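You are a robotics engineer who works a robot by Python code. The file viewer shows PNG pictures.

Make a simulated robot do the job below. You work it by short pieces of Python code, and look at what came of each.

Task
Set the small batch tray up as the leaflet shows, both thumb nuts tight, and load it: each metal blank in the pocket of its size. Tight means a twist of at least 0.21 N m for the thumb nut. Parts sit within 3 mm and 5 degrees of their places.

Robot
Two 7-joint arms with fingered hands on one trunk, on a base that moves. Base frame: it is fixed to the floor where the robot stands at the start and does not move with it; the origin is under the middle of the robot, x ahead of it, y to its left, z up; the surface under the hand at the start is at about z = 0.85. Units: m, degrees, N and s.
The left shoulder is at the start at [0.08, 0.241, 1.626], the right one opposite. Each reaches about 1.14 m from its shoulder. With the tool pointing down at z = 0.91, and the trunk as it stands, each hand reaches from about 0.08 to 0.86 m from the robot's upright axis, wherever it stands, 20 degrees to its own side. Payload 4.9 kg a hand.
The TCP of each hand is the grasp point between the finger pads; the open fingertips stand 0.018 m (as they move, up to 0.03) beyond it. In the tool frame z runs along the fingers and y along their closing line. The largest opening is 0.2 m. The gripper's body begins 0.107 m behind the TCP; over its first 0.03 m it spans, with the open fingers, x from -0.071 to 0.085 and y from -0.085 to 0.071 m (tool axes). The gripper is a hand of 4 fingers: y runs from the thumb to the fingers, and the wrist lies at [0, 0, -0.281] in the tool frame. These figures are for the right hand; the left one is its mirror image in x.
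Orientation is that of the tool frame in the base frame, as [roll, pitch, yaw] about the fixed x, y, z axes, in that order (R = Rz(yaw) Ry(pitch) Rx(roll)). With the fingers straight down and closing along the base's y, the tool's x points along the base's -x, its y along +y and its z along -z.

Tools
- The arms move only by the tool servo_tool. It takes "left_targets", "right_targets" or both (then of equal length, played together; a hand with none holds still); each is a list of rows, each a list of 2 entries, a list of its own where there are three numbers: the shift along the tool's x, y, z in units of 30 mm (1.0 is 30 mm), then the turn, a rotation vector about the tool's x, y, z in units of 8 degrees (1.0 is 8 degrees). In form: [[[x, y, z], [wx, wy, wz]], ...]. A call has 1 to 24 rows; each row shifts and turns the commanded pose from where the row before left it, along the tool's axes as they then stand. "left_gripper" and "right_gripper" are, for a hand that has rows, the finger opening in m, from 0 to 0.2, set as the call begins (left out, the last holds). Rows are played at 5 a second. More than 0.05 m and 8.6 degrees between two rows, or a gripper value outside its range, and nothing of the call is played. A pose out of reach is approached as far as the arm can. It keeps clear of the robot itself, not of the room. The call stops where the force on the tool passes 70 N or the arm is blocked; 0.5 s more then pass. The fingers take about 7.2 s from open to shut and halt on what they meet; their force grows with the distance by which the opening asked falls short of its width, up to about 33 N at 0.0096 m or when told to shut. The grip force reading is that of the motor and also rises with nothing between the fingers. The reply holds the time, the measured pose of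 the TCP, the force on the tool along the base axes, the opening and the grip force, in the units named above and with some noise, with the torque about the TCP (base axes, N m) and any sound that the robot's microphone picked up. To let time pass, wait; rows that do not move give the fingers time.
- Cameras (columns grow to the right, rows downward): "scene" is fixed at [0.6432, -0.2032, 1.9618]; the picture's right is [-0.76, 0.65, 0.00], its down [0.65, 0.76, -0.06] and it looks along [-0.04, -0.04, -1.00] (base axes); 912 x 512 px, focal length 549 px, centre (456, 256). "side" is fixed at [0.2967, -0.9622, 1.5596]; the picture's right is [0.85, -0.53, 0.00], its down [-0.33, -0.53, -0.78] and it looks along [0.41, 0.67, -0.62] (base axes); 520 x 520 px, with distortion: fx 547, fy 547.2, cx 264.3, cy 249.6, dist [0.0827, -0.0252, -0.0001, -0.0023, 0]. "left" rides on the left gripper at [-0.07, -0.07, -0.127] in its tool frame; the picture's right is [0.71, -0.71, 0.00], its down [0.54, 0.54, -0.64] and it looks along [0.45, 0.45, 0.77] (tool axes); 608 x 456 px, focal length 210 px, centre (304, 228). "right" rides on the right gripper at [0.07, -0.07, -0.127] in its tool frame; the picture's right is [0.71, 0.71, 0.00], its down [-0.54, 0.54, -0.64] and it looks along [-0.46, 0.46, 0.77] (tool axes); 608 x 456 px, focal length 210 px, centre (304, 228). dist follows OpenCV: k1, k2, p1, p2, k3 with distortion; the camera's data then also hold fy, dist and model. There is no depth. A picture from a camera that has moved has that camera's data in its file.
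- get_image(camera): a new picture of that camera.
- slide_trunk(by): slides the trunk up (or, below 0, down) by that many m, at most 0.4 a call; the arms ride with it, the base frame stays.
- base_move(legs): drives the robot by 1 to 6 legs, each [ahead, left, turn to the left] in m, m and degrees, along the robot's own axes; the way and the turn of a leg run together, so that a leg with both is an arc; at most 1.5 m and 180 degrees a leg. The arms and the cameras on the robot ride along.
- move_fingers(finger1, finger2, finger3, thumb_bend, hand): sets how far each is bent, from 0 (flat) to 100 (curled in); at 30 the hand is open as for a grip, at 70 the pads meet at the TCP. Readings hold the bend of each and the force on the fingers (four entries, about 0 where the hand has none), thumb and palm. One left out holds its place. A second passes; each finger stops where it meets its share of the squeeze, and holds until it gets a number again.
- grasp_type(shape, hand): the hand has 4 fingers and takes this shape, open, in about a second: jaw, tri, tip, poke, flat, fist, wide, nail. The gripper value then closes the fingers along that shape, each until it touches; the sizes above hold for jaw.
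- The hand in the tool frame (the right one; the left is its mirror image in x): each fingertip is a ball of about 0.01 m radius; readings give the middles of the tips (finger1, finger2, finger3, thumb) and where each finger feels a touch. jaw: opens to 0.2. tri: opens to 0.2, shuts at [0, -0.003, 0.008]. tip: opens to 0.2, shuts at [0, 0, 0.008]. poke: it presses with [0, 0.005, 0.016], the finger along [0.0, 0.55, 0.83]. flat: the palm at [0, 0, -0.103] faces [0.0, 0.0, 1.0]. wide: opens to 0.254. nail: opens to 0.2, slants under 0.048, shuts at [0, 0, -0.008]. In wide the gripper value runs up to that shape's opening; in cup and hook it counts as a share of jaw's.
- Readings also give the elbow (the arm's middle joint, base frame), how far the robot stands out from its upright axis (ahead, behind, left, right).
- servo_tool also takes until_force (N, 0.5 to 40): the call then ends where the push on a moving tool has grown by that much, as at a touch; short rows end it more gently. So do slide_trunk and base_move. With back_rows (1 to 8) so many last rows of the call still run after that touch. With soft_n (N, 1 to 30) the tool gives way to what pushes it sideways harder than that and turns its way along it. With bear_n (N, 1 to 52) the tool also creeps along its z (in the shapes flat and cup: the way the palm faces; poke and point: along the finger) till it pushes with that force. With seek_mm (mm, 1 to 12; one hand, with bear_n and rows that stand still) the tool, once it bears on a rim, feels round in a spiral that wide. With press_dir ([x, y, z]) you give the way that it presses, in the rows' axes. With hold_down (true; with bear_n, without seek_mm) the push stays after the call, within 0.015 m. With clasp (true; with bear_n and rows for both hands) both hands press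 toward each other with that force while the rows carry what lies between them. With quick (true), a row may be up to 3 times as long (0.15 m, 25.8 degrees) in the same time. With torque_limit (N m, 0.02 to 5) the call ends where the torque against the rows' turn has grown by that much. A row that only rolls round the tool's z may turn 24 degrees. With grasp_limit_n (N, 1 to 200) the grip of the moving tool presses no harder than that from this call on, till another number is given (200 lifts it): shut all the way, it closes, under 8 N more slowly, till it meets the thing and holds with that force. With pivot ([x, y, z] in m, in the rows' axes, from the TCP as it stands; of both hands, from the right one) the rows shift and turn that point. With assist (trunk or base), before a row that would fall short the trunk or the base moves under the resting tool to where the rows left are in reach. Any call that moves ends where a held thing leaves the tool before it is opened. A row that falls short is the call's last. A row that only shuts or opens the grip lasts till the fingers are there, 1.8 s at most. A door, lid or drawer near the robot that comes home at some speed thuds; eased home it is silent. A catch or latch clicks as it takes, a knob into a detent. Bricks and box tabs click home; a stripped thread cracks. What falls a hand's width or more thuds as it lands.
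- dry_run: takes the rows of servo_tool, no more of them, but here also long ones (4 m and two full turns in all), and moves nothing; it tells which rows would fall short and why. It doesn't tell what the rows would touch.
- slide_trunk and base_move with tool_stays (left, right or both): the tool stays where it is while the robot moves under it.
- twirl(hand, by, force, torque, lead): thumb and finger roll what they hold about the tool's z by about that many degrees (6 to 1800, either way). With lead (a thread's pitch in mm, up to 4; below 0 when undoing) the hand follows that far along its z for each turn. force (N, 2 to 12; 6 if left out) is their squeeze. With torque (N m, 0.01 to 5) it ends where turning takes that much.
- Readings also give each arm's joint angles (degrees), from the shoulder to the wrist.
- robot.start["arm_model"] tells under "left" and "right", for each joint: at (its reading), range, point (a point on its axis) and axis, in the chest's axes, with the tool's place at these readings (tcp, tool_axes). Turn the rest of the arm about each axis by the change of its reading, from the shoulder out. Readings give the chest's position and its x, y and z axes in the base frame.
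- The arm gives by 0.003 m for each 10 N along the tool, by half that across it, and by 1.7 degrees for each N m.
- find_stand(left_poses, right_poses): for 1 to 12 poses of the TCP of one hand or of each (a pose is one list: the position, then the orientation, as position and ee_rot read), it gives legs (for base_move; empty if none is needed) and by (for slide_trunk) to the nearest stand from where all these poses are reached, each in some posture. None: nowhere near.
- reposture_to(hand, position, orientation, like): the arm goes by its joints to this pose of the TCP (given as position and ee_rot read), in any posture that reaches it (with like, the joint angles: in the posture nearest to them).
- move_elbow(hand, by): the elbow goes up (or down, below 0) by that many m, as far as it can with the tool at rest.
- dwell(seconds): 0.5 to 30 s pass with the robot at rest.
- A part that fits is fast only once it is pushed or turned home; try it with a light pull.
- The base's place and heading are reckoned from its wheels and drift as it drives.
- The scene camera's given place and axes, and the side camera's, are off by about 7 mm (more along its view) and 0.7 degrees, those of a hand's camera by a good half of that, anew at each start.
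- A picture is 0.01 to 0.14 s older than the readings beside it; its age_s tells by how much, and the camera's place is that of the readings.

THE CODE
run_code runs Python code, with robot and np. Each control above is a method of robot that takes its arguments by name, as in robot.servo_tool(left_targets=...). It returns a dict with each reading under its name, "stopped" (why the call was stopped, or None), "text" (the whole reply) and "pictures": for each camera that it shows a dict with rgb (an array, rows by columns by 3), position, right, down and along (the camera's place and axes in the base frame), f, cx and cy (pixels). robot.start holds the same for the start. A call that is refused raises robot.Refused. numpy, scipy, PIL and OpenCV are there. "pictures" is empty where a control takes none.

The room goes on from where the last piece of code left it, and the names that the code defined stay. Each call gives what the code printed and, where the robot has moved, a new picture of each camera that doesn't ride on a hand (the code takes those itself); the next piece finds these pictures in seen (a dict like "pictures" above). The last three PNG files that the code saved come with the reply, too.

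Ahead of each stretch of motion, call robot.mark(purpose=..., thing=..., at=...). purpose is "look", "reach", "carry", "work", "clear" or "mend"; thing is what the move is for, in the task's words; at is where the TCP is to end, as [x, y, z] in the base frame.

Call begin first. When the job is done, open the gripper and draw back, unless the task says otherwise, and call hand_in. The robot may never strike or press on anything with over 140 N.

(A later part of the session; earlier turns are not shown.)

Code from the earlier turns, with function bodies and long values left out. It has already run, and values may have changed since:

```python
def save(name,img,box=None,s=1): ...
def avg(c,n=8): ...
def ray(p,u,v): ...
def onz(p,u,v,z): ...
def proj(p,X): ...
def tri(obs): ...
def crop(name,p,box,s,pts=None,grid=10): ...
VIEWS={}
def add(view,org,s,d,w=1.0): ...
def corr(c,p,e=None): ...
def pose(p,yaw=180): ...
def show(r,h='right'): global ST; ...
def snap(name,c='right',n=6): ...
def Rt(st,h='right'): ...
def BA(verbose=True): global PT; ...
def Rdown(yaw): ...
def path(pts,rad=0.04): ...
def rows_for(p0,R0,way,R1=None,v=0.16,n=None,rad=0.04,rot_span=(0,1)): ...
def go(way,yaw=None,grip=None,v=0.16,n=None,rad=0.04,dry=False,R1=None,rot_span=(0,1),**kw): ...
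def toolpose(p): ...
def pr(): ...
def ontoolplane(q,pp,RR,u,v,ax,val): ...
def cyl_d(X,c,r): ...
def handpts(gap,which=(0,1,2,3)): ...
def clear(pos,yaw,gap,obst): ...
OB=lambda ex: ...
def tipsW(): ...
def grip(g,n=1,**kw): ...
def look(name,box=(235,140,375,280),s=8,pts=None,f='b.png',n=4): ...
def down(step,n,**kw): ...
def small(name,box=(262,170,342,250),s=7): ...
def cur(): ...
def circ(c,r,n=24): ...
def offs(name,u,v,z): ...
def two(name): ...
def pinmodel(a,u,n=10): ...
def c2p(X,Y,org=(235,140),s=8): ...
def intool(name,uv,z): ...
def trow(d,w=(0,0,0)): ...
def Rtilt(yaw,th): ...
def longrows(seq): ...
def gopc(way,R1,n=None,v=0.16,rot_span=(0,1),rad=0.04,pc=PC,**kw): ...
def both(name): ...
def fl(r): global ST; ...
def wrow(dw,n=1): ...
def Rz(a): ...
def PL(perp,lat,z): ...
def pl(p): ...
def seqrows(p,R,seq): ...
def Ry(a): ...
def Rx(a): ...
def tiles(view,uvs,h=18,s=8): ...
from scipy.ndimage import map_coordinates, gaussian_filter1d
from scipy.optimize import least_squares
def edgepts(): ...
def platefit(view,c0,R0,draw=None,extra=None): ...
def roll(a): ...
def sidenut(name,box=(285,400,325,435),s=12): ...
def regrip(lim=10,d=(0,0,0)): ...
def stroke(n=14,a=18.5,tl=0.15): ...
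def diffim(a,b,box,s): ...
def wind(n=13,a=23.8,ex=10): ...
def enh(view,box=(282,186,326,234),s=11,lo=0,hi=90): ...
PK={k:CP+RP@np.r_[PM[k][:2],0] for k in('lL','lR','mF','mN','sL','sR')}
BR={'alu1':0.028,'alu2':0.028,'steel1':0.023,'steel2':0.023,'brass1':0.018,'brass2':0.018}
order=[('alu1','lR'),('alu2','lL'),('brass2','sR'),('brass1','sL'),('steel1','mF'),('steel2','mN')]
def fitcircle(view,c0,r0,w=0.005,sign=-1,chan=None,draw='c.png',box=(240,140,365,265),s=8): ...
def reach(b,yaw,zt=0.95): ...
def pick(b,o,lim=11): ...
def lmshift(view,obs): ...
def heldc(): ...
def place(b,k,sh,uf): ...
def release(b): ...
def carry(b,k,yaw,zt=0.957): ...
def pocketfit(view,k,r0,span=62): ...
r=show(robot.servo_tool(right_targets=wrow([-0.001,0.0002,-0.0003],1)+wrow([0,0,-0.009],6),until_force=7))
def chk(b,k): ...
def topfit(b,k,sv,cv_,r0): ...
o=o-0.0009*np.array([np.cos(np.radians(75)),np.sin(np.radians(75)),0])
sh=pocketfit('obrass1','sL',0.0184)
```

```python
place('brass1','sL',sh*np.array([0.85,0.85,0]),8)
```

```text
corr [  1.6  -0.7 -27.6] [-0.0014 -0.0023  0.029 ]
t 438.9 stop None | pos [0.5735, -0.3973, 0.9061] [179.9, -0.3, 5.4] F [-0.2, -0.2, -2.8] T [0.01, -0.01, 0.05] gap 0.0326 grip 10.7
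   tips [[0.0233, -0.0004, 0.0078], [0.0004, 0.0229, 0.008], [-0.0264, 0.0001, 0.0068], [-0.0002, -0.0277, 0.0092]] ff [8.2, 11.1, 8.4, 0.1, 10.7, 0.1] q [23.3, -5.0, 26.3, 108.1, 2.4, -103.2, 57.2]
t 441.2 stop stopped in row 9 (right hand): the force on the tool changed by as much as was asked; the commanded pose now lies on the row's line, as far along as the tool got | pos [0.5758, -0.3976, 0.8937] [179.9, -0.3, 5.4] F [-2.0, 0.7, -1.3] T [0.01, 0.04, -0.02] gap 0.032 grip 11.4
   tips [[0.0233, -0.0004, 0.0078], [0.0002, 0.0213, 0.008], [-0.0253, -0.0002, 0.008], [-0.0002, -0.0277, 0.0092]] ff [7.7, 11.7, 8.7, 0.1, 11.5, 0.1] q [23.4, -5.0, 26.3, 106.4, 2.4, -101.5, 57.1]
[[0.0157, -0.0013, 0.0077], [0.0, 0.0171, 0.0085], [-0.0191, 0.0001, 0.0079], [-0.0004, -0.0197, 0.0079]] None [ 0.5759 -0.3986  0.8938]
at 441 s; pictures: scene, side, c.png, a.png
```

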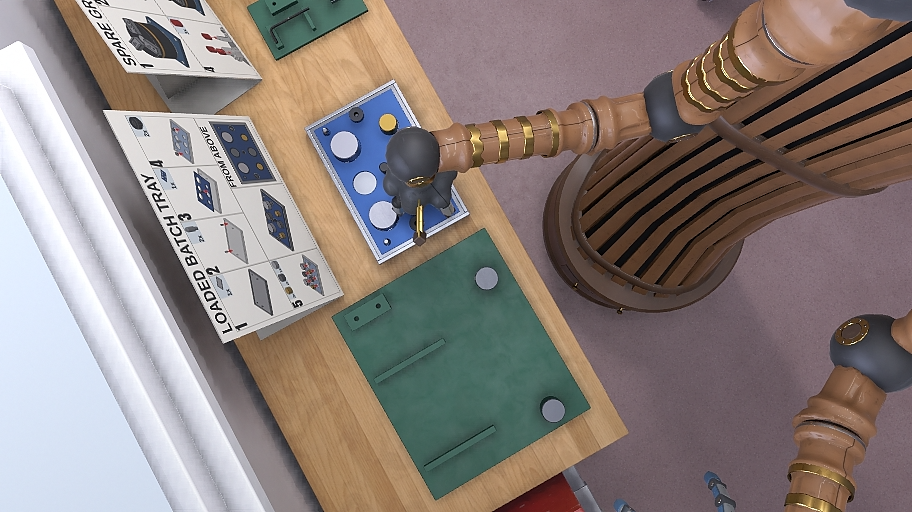

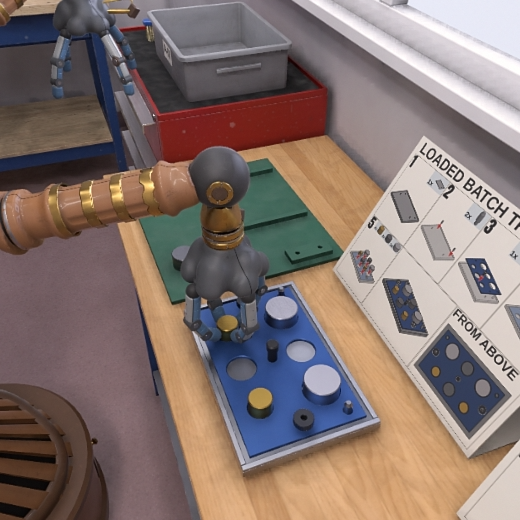

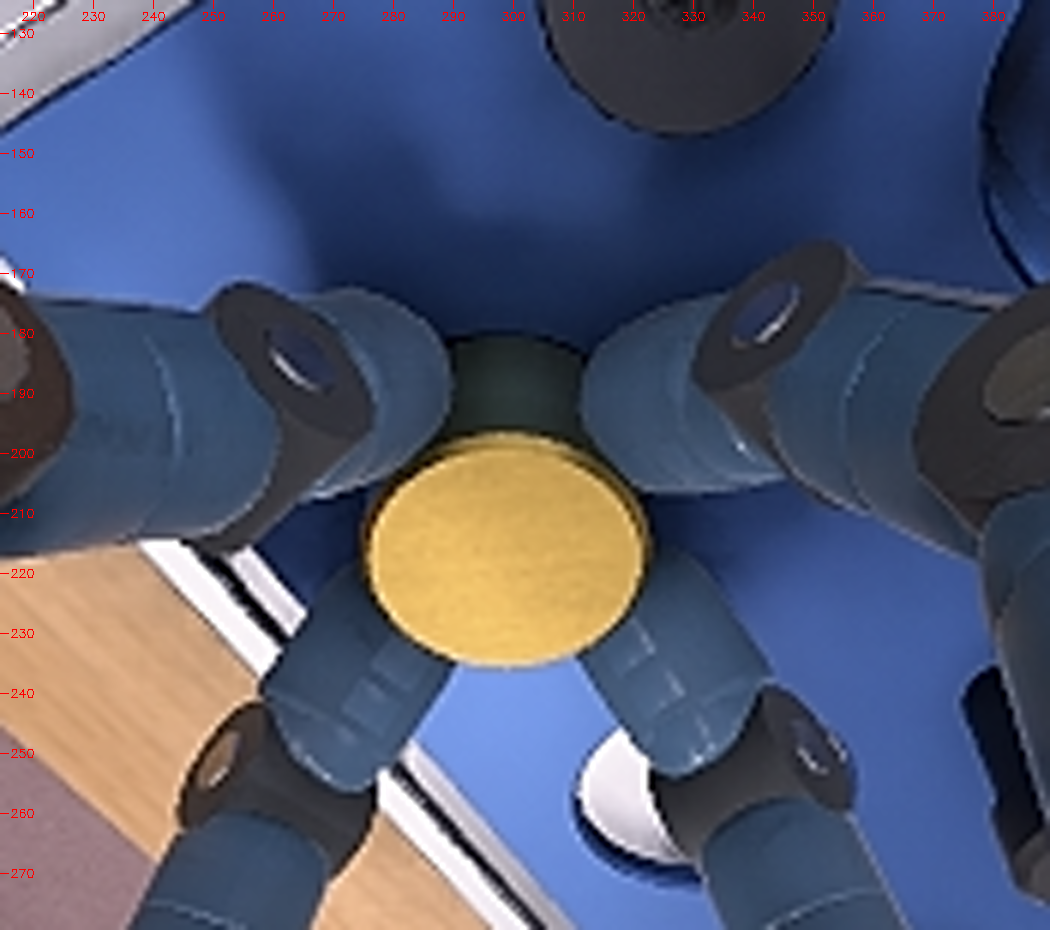

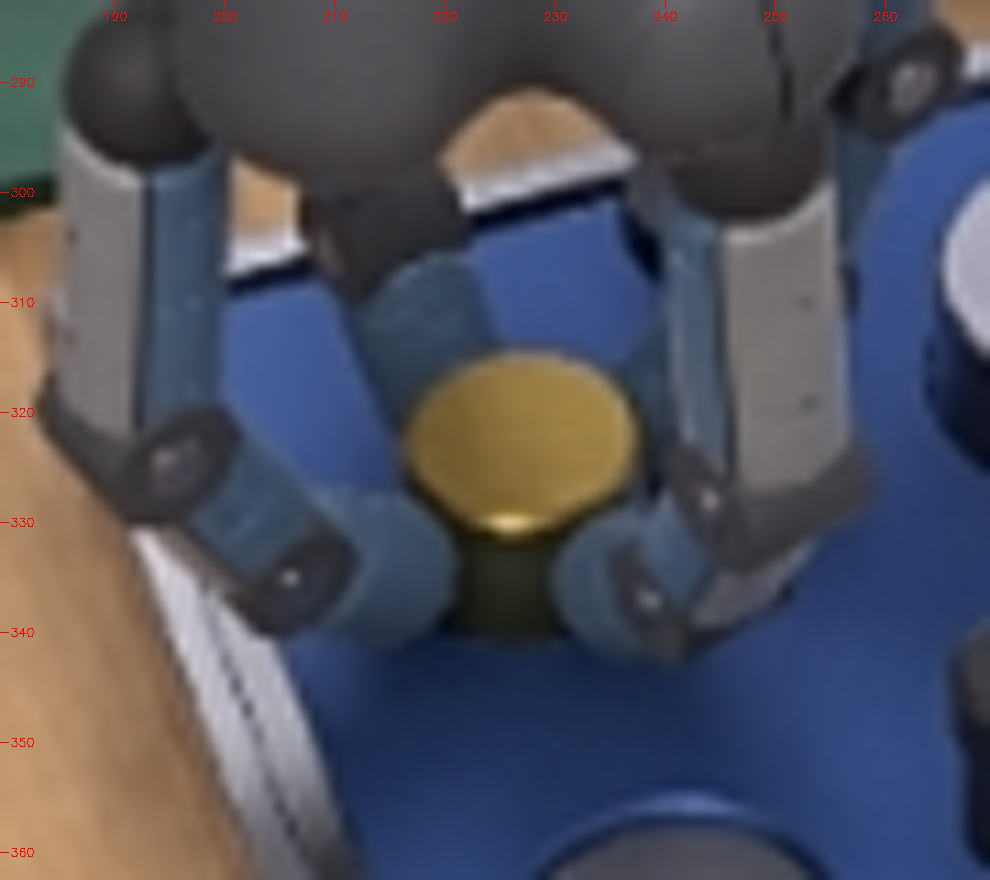

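```python
release('brass1'); o,rad,ni=reach('steel1',20,zt=0.948)
```

```text
t 442.4 stop None | pos [0.5748, -0.3992, 0.8929] [179.8, -0.4, 5.4] F [-0.5, -0.1, -0.1] T [0.02, 0.01, 0.02] gap 0.0444 grip 0.0
   tips [[0.0317, -0.0001, 0.0084], [-0.0003, 0.0317, 0.0081], [-0.0323, -0.0001, 0.0088], [-0.0005, -0.0326, 0.008]] ff [0.0, 0.0, 0.1, 0.0, 0.1, 0.1] q [23.3, -5.1, 26.3, 106.4, 2.4, -101.4, 57.2]
None
t 445.0 stop None | pos [0.5959, -0.1872, 0.9238] [180.0, 0.1, 19.6] F [-0.1, 0.2, 0.5] T [0.05, 0.0, 0.01] gap 0.0593 grip 0.0
   tips [[0.0399, 0.0001, 0.0076], [0.0004, 0.0394, 0.0079], [-0.0387, 0.0005, 0.0086], [-0.0004, -0.0405, 0.0077]] ff [0.0, 0.0, 0.0, 0.0, 0.1, 0.0] q [10.8, -8.4, 9.5, 114.4, 1.3, -105.9, 72.0]
hsteel1 inliers 79 r 21.3 centre [ 0.5941 -0.1854  0.89  ] off [ -2.5   2.  -32.8]
at 445 s; pictures: scene, side, c.png
```

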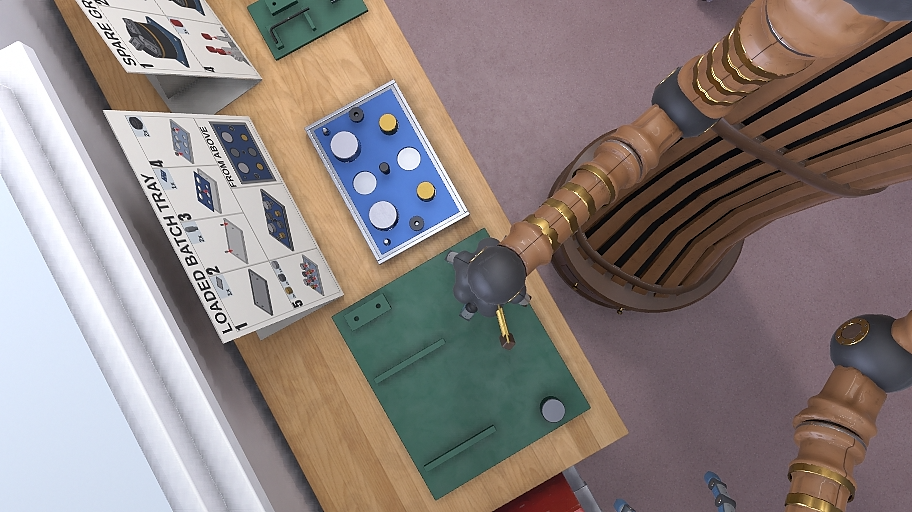

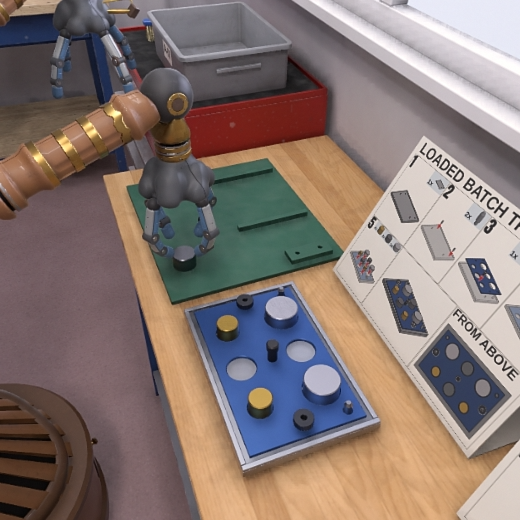

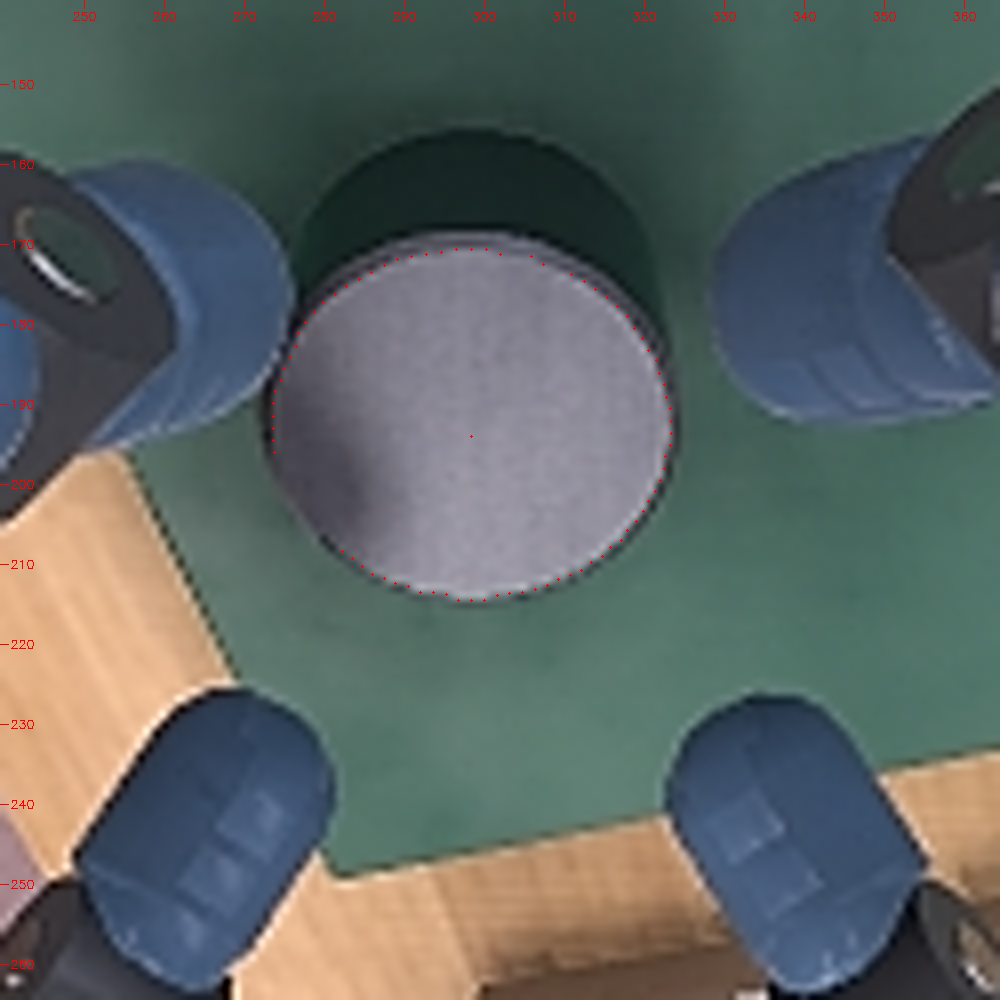

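```python
bt=pick('steel1',o,lim=13); carry('steel1','mF',33); sh=pocketfit('osteel1','mF',0.0233)
```

```text
t 446.1 stop None | pos [0.594, -0.1847, 0.8893] [180.0, 0.2, 19.6] F [-0.4, 0.7, 0.1] T [-0.01, 0.0, 0.02] gap 0.0593 grip 0.0
   tips [[0.0399, 0.0001, 0.0076], [0.0004, 0.0394, 0.0079], [-0.0387, 0.0005, 0.0086], [-0.0004, -0.0405, 0.0077]] ff [0.0, 0.0, 0.0, 0.0, 0.0, 0.0] q [10.7, -9.4, 9.1, 110.4, 1.4, -101.1, 72.5]
t 447.6 stop None | pos [0.5941, -0.1848, 0.8889] [180.0, 0.1, 19.6] F [0.5, -0.3, -0.1] T [-0.02, 0.02, 0.01] gap 0.0416 grip 13.2
   tips [[0.0289, -0.0014, 0.0079], [-0.0003, 0.0293, 0.0081], [-0.0301, -0.0006, 0.0075], [-0.0005, -0.0302, 0.0076]] ff [10.0, 10.7, 10.1, 0.0, 9.3, 0.0] q [10.7, -9.4, 9.0, 110.4, 1.3, -101.0, 72.5]
[[0.0224, -0.0012, 0.0084], [-0.0003, 0.0236, 0.008], [-0.0232, 0.0009, 0.008], [-0.001, -0.0229, 0.0082]]
gsteel1 inliers 81 r 21.6 centre [ 0.594  -0.1862  0.89  ] off [-0.2 -0.9  1. ]
t 452.5 stop None | pos [0.6548, -0.491, 0.9277] [179.8, 0.0, 32.8] F [0.1, -0.1, -3.2] T [0.0, 0.05, 0.02] gap 0.0416 grip 13.2
   tips [[0.0287, -0.0009, 0.0081], [-0.0003, 0.0293, 0.0081], [-0.0301, -0.0006, 0.0075], [-0.0001, -0.0295, 0.0071]] ff [10.9, 12.5, 11.6, 0.1, 10.7, 0.1] q [31.6, 12.2, 28.9, 93.4, -5.9, -103.6, 17.1]
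[[0.0225, 0.0002, 0.008], [0.0001, 0.023, 0.0083], [-0.023, 0.0006, 0.0079], [-0.0014, -0.0221, 0.0063]] None
[('pinR', [318.5, 280.4]), ('nutR', [263.2, 278.3]), ('knob', [241.2, 202.1])]
osteel1 inliers 72 r 21.4 centre [ 0.656  -0.494   0.9286] off [ 0.  -1.1  1. ]
in tool [-0.5 -0.1 -1. ] [-0.5  0.9 -1. ]
pocket mF n 32 r 23.6 shift [ 1.5 -1.9] med 0.45
at 453 s; pictures: scene, side, c.png, b.png
```

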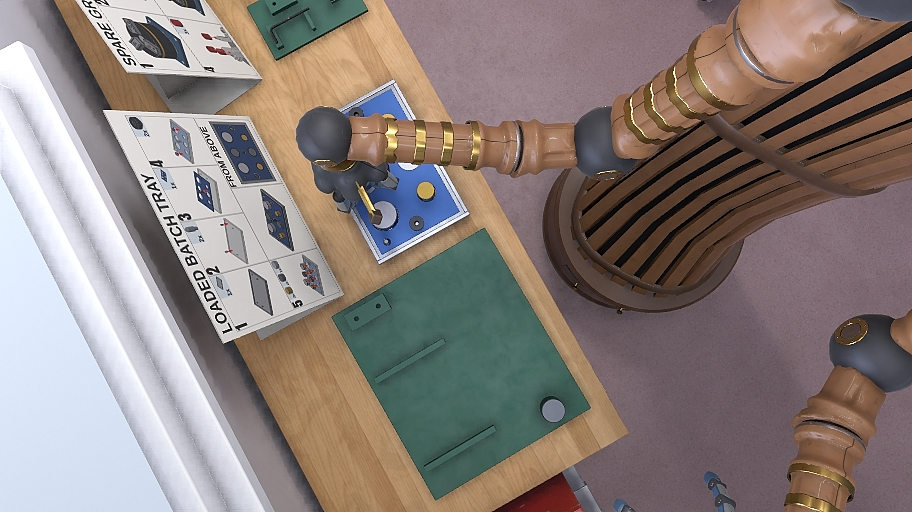

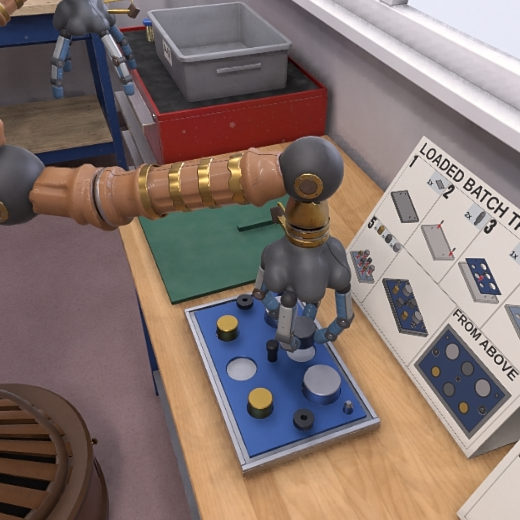

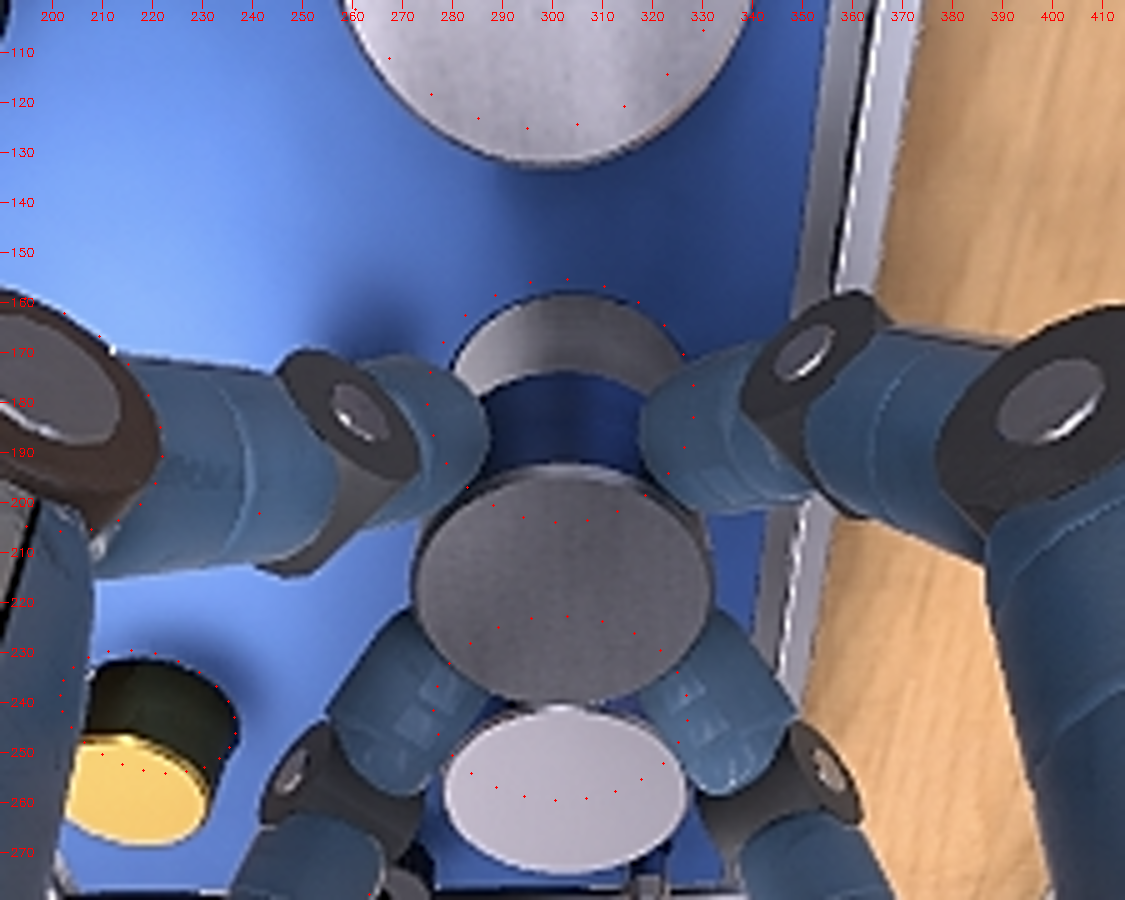

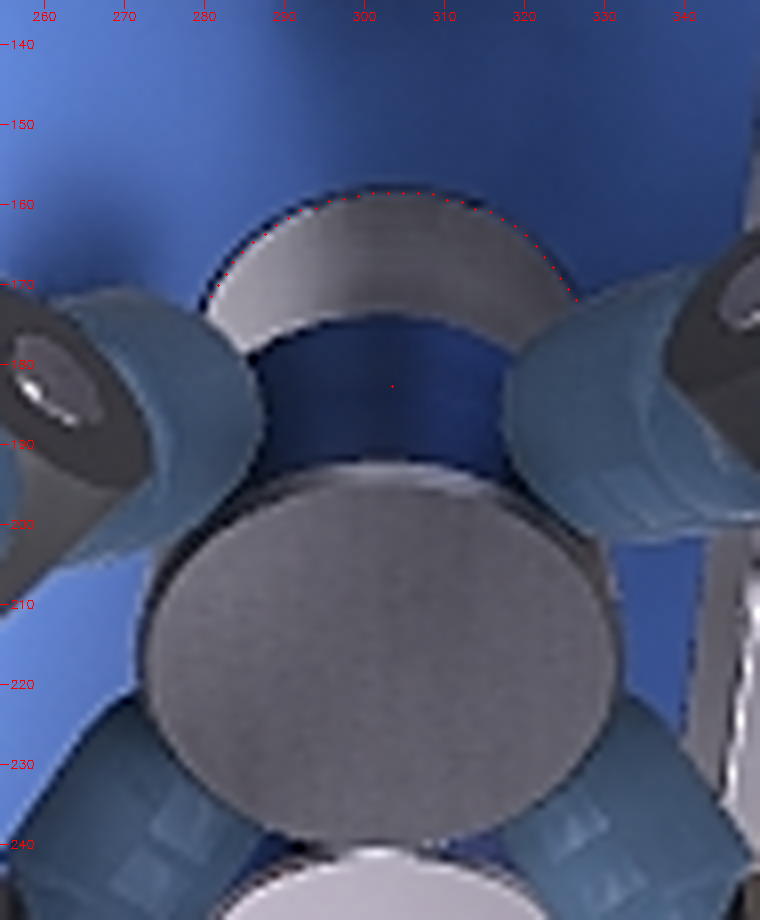

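```python
place('steel1','mF',sh*np.array([0.75,0.85,0]),9)
```

```text
corr [  1.2  -0.6 -26.8] [-0.0005  0.0002  0.029 ]
t 453.8 stop None | pos [0.6552, -0.492, 0.9065] [-179.9, 0.1, 33.3] F [-1.0, -0.3, -2.3] T [-0.04, -0.05, 0.0] gap 0.0416 grip 13.2
   tips [[0.0287, -0.0009, 0.0081], [-0.0003, 0.0293, 0.0081], [-0.0301, -0.0006, 0.0075], [-0.0001, -0.0295, 0.0071]] ff [10.7, 12.4, 11.7, 0.1, 10.6, 0.1] q [31.9, 12.2, 28.9, 90.4, -5.9, -101.0, 16.7]
t 456.2 stop stopped in row 10 (right hand): the force on the tool changed by as much as was asked; the commanded pose now lies on the row's line, as far along as the tool got | pos [0.6574, -0.4909, 0.8936] [179.9, 0.2, 33.2] F [-0.6, -0.4, -0.9] T [-0.06, 0.0, 0.0] gap 0.0419 grip 12.6
   tips [[0.0287, -0.0009, 0.0081], [-0.001, 0.0302, 0.0077], [-0.0301, -0.0006, 0.0075], [0.0001, -0.0301, 0.0068]] ff [11.4, 13.6, 13.1, 0.1, 10.3, 0.1] q [31.8, 12.1, 28.9, 88.9, -5.9, -99.3, 17.1]
[[0.0214, -0.0003, 0.0086], [0.0, 0.023, 0.0081], [-0.0241, 0.0017, 0.0081], [-0.0013, -0.0234, 0.0073]] None [ 0.6579 -0.4914  0.8943]
at 456 s; pictures: scene, side, c.png, a.png
```

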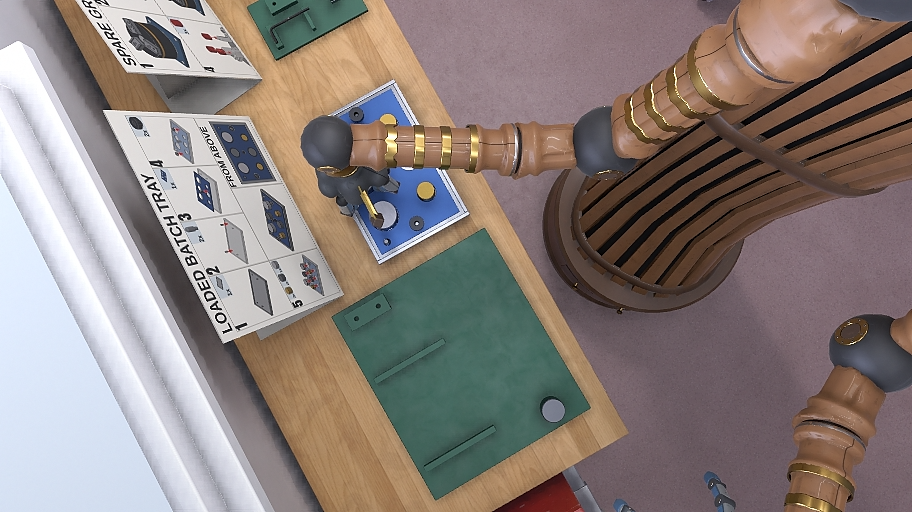

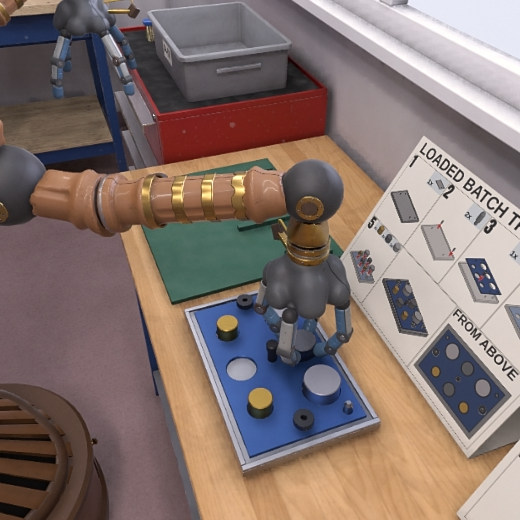

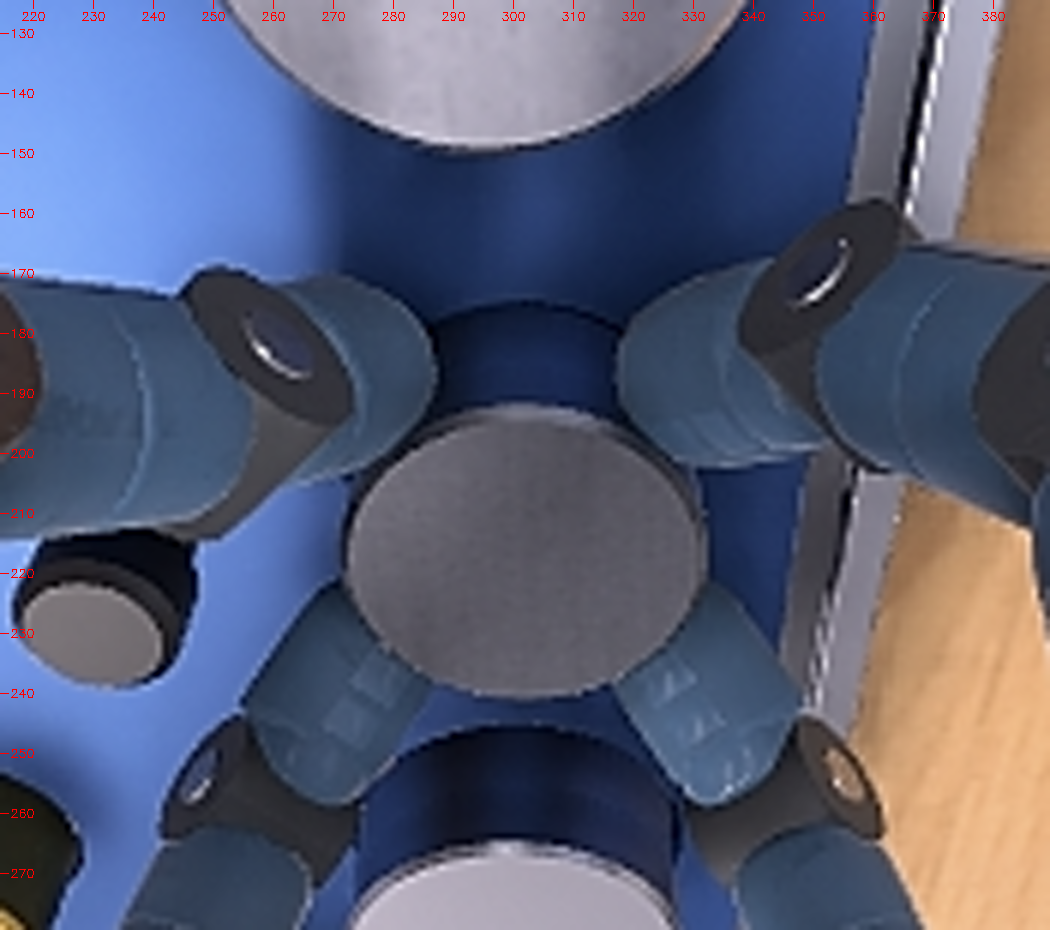

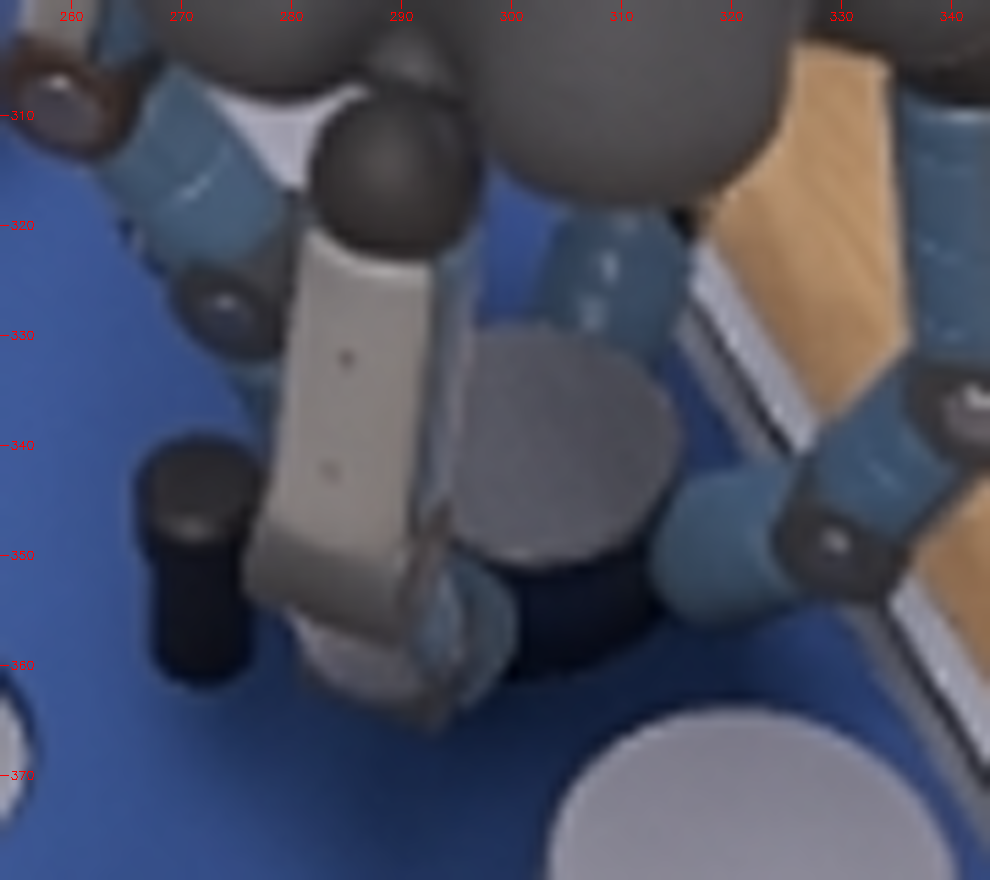

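```python
print(robot.dry_run(right_targets=longrows([(np.r_[cur()[0][:2],0.957],Rdown(33)),(np.r_[PT['steel2'][:2],0.957],Rdown(3)),(np.r_[PT['steel2'][:2],0.8885],Rdown(3))]))['text'])
release('steel1'); o,rad,ni=reach('steel2',3,zt=0.957)
snap('sideX3','side',5); snap('sceneX3','scene',5)
for b,k in order[:5]:
    try: topfit(b,k,'sideX3','sceneX3',BR[b]-0.0013)
    except Exception as e: print(b,e)
```

```text
every row is in reach
right fingertips at the last pose, as now bent (base frame): [[0.691, 0.09, 0.882], [0.662, 0.059, 0.882], [0.632, 0.087, 0.882], [0.66, 0.119, 0.883]]
t 457.4 stop None | pos [0.6577, -0.4911, 0.8932] [180.0, 0.1, 33.2] F [-0.2, -0.8, 0.1] T [0.02, 0.0, -0.02] gap 0.0551 grip 0.1
   tips [[0.037, -0.0006, 0.0081], [0.0003, 0.0372, 0.0088], [-0.0376, -0.0006, 0.0081], [0.0, -0.0375, 0.0084]] ff [0.1, 0.0, 0.0, 0.0, 0.0, 0.0] q [31.8, 12.1, 29.0, 88.8, -5.9, -99.3, 17.1]
None
t 463.3 stop None | pos [0.6609, 0.0891, 0.9257] [-179.9, -0.1, 2.9] F [0.3, 0.7, -0.3] T [0.0, -0.01, -0.01] gap 0.0602 grip 0.1
   tips [[0.039, 0.0003, 0.0082], [0.0002, 0.0404, 0.0084], [-0.0399, 0.0, 0.0075], [0.0003, -0.0402, 0.0085]] ff [0.1, 0.1, 0.0, 0.1, 0.0, 0.0] q [-10.3, 9.5, 0.3, 94.7, -0.1, -103.9, 118.6]
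hsteel2 inliers 88 r 21.5 centre [0.6613 0.092  0.89  ] off [ -0.3   3.3 -34.1]
alu1 lR top [ 0.6412 -0.5702  0.8959] vs pocket [ 2.3 -0.1 24.1]
alu2 lL top [ 0.6716 -0.4136  0.8955] vs pocket [ 2.7  0.3 23.7]
brass2 sR top [ 0.5466 -0.5495  0.8954] vs pocket [ 3.1 -0.  23.6]
brass1 sL top [ 0.5764 -0.3964  0.8952] vs pocket [ 3.6  1.1 23.4]
steel1 mF top [ 0.6592 -0.4912  0.8954] vs pocket [ 3.4  1.1 23.6]
at 463 s; pictures: scene, side, c.png
```

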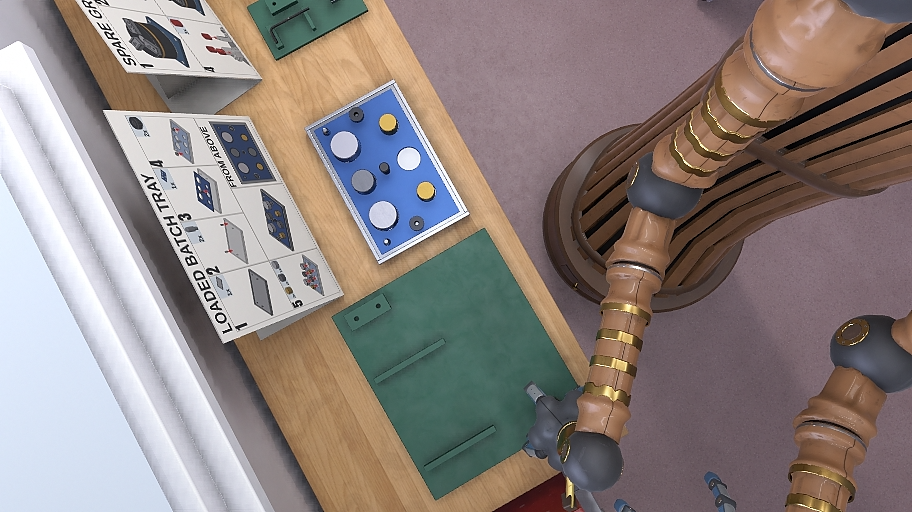

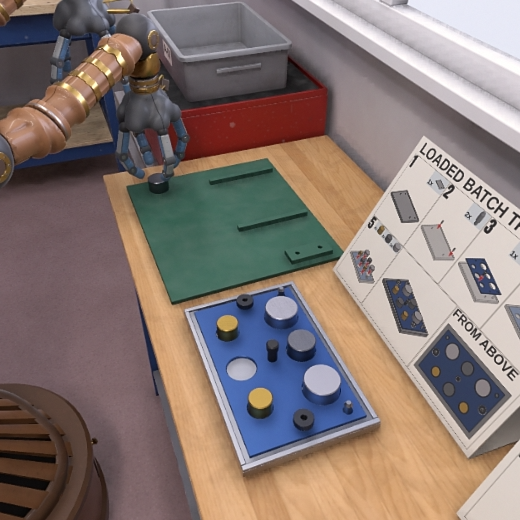

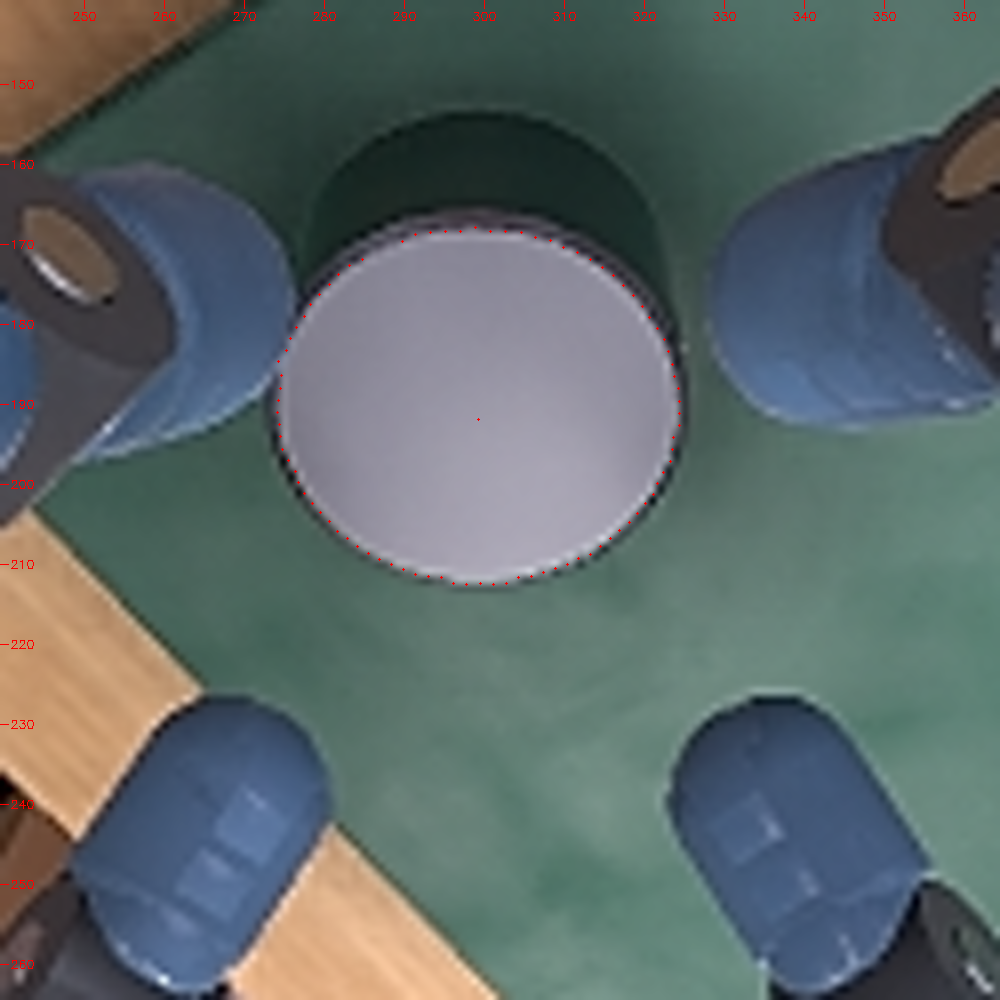

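```python
bt=pick('steel2',o*0.9,lim=13); carry('steel2','mN',34); sh=pocketfit('osteel2','mN',0.0234)
```

```text
t 464.6 stop None | pos [0.6612, 0.0923, 0.8883] [179.9, 0.1, 2.8] F [1.0, 0.3, 0.3] T [0.01, 0.0, 0.0] gap 0.0602 grip 0.1
   tips [[0.039, 0.0003, 0.0082], [0.0002, 0.0404, 0.0084], [-0.0399, 0.0, 0.0075], [0.0003, -0.0402, 0.0085]] ff [0.0, 0.1, 0.1, 0.0, 0.0, 0.0] q [-10.5, 9.2, 0.3, 90.1, 0.0, -99.2, 118.8]
t 466.1 stop None | pos [0.6605, 0.092, 0.8891] [179.9, 0.1, 2.8] F [0.0, 0.8, 0.6] T [0.04, -0.05, 0.01] gap 0.0411 grip 12.8
   tips [[0.0285, 0.0002, 0.0084], [-0.0001, 0.0281, 0.0079], [-0.0307, -0.0001, 0.0076], [-0.0001, -0.0307, 0.0079]] ff [12.3, 10.7, 10.3, 0.0, 11.1, 0.0] q [-10.5, 9.2, 0.3, 90.1, -0.1, -99.1, 118.8]
[[0.0223, -0.001, 0.0076], [0.0008, 0.0203, 0.0091], [-0.0226, 0.0014, 0.0081], [-0.0005, -0.0235, 0.0081]]
gsteel2 inliers 90 r 21.7 centre [0.6588 0.0921 0.89  ] off [-0.4  0.5  1.2]
t 471.8 stop None | pos [0.559, -0.475, 0.9282] [-179.9, 0.0, 34.3] F [-0.1, 0.9, -3.9] T [0.0, 0.0, 0.02] gap 0.0409 grip 13.1
   tips [[0.0285, 0.0002, 0.0084], [-0.0001, 0.0281, 0.0079], [-0.0307, -0.0001, 0.0076], [-0.0001, -0.0307, 0.0079]] ff [12.3, 11.8, 11.1, 0.1, 12.8, 0.0] q [22.7, 0.4, 38.7, 106.2, 0.0, -106.5, 15.8]
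[[0.0226, -0.0018, 0.0077], [-0.0002, 0.0214, 0.0078], [-0.0238, 0.0001, 0.008], [-0.0003, -0.0241, 0.0075]] None
[('pinR', [393.6, 281.4]), ('nutR', [338.0, 278.2]), ('knob', [360.5, 200.8])]
osteel2 inliers 72 r 21.8 centre [ 0.5596 -0.4753  0.9283] off [-0.6  0.1  1. ]
in tool [-0.6 -1.5 -1. ] [-0.4 -0.5 -1. ]
pocket mN n 32 r 23.4 shift [ 1.4 -0.3] med 0.36
at 472 s; pictures: scene, side, c.png, b.png
```

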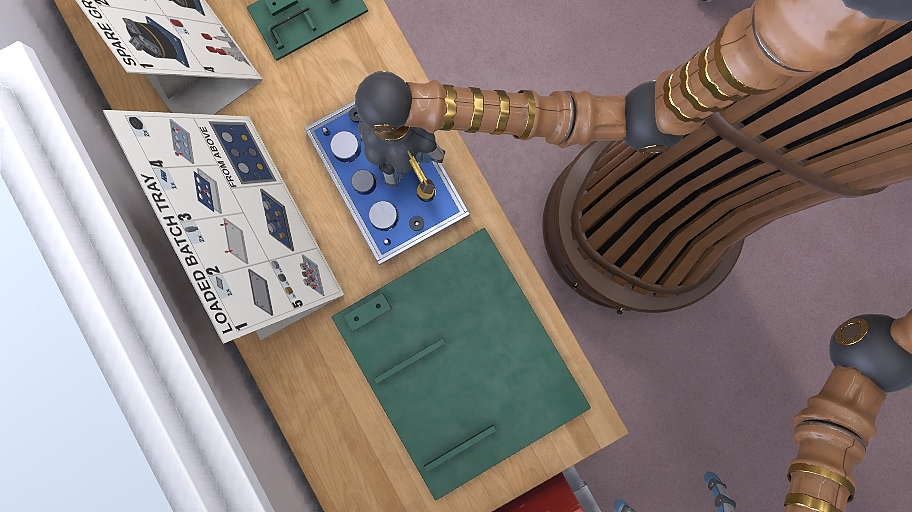

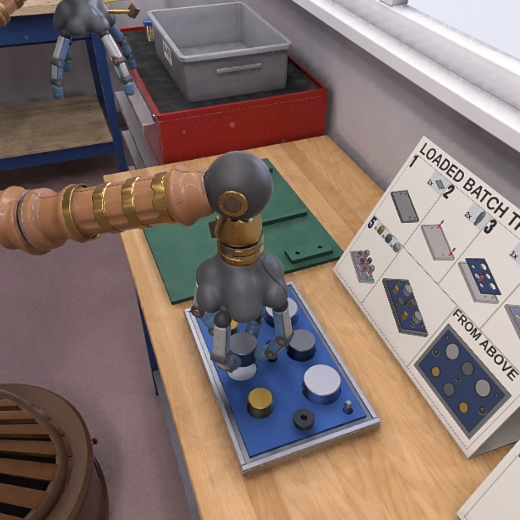

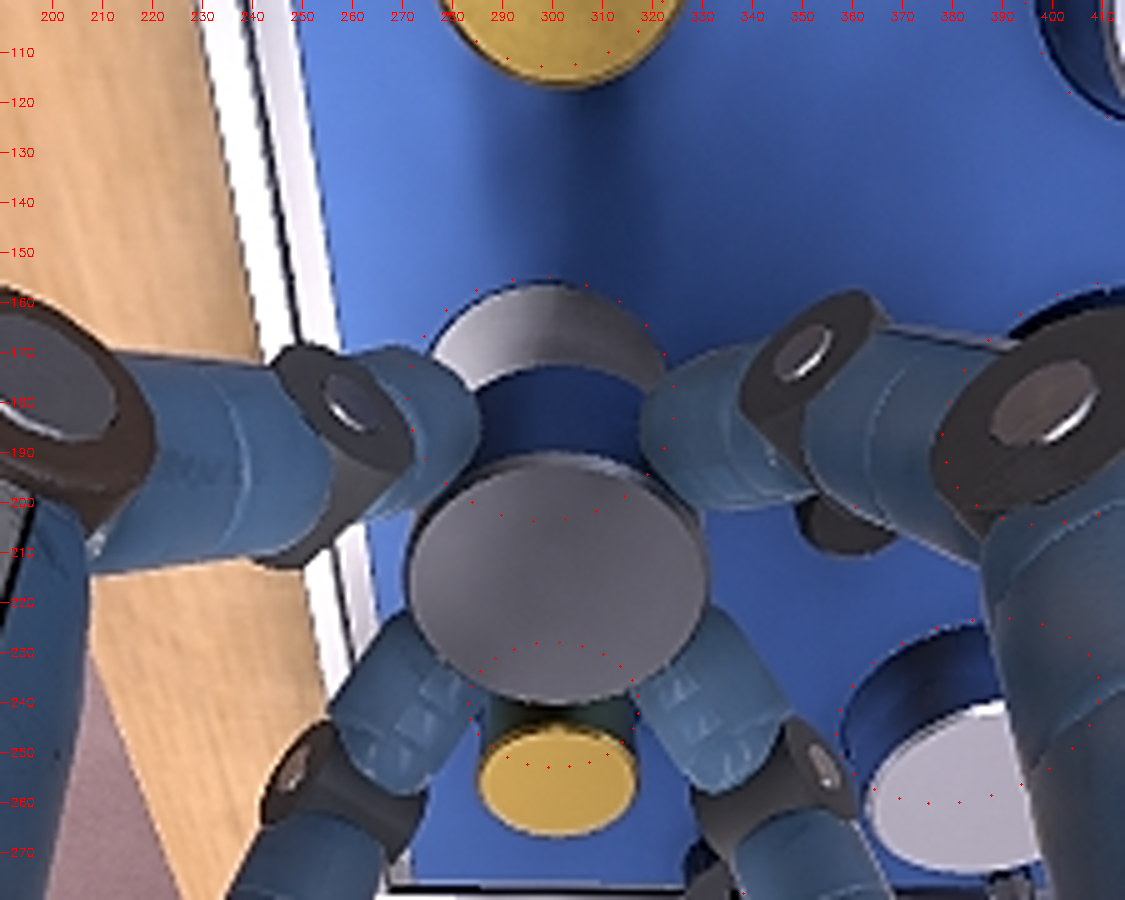

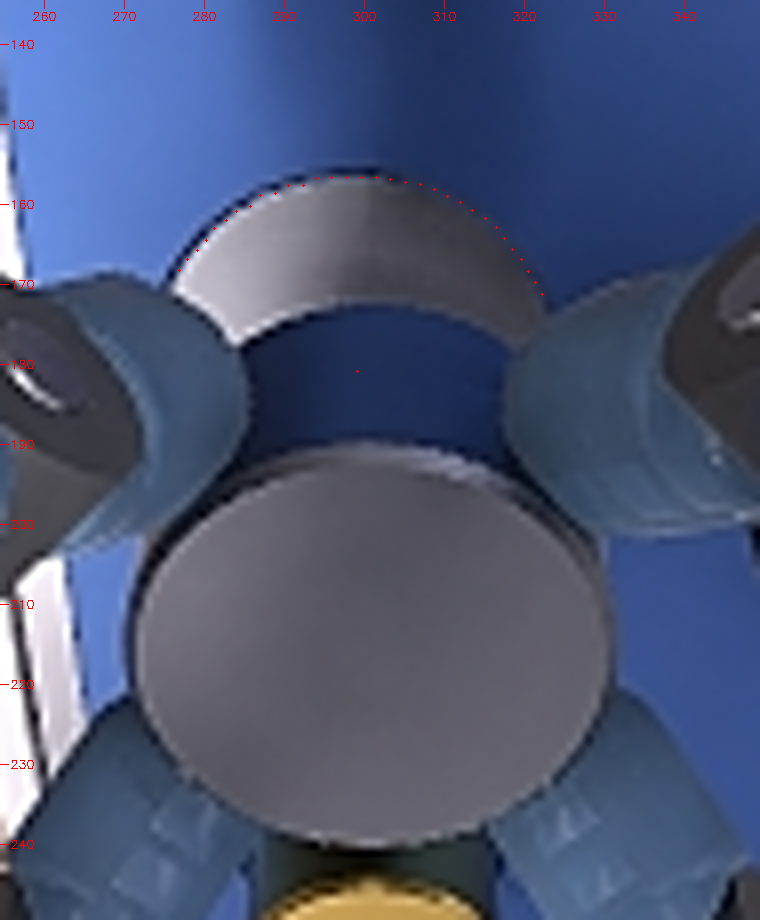

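```python
place('steel2','mN',sh*np.array([0.8,0.8,0]),9)
```

```text
corr [ -1.5   1.3 -26.5] [-0.0009 -0.0013  0.029 ]
t 473.2 stop None | pos [0.558, -0.4727, 0.9074] [179.7, -0.1, 34.4] F [0.5, 0.6, -3.4] T [0.02, 0.0, -0.02] gap 0.0408 grip 12.8
   tips [[0.0285, 0.0002, 0.0084], [-0.0001, 0.0281, 0.0079], [-0.0307, -0.0001, 0.0076], [-0.0001, -0.0307, 0.0079]] ff [12.4, 12.1, 10.8, 0.0, 12.2, 0.1] q [22.3, -0.9, 38.2, 104.2, 0.7, -103.2, 16.7]
t 475.7 stop stopped in row 10 (right hand): the force on the tool changed by as much as was asked; the commanded pose now lies on the row's line, as far along as the tool got | pos [0.5566, -0.4731, 0.8957] [179.8, -0.1, 34.4] F [-0.5, -1.1, -1.0] T [0.04, 0.02, 0.01] gap 0.0409 grip 13.0
   tips [[0.0285, 0.0002, 0.0084], [-0.0001, 0.0281, 0.0079], [-0.0307, -0.0001, 0.0076], [-0.0001, -0.0307, 0.0079]] ff [12.6, 11.7, 11.9, 0.0, 12.8, 0.1] q [22.4, -1.1, 38.2, 102.7, 0.8, -101.5, 16.8]
[[0.0221, -0.0007, 0.0081], [0.0014, 0.0215, 0.0076], [-0.0233, 0.0, 0.0076], [-0.0011, -0.024, 0.0082]] None [ 0.5571 -0.4732  0.8951]
at 476 s; pictures: scene, side, c.png, a.png
```

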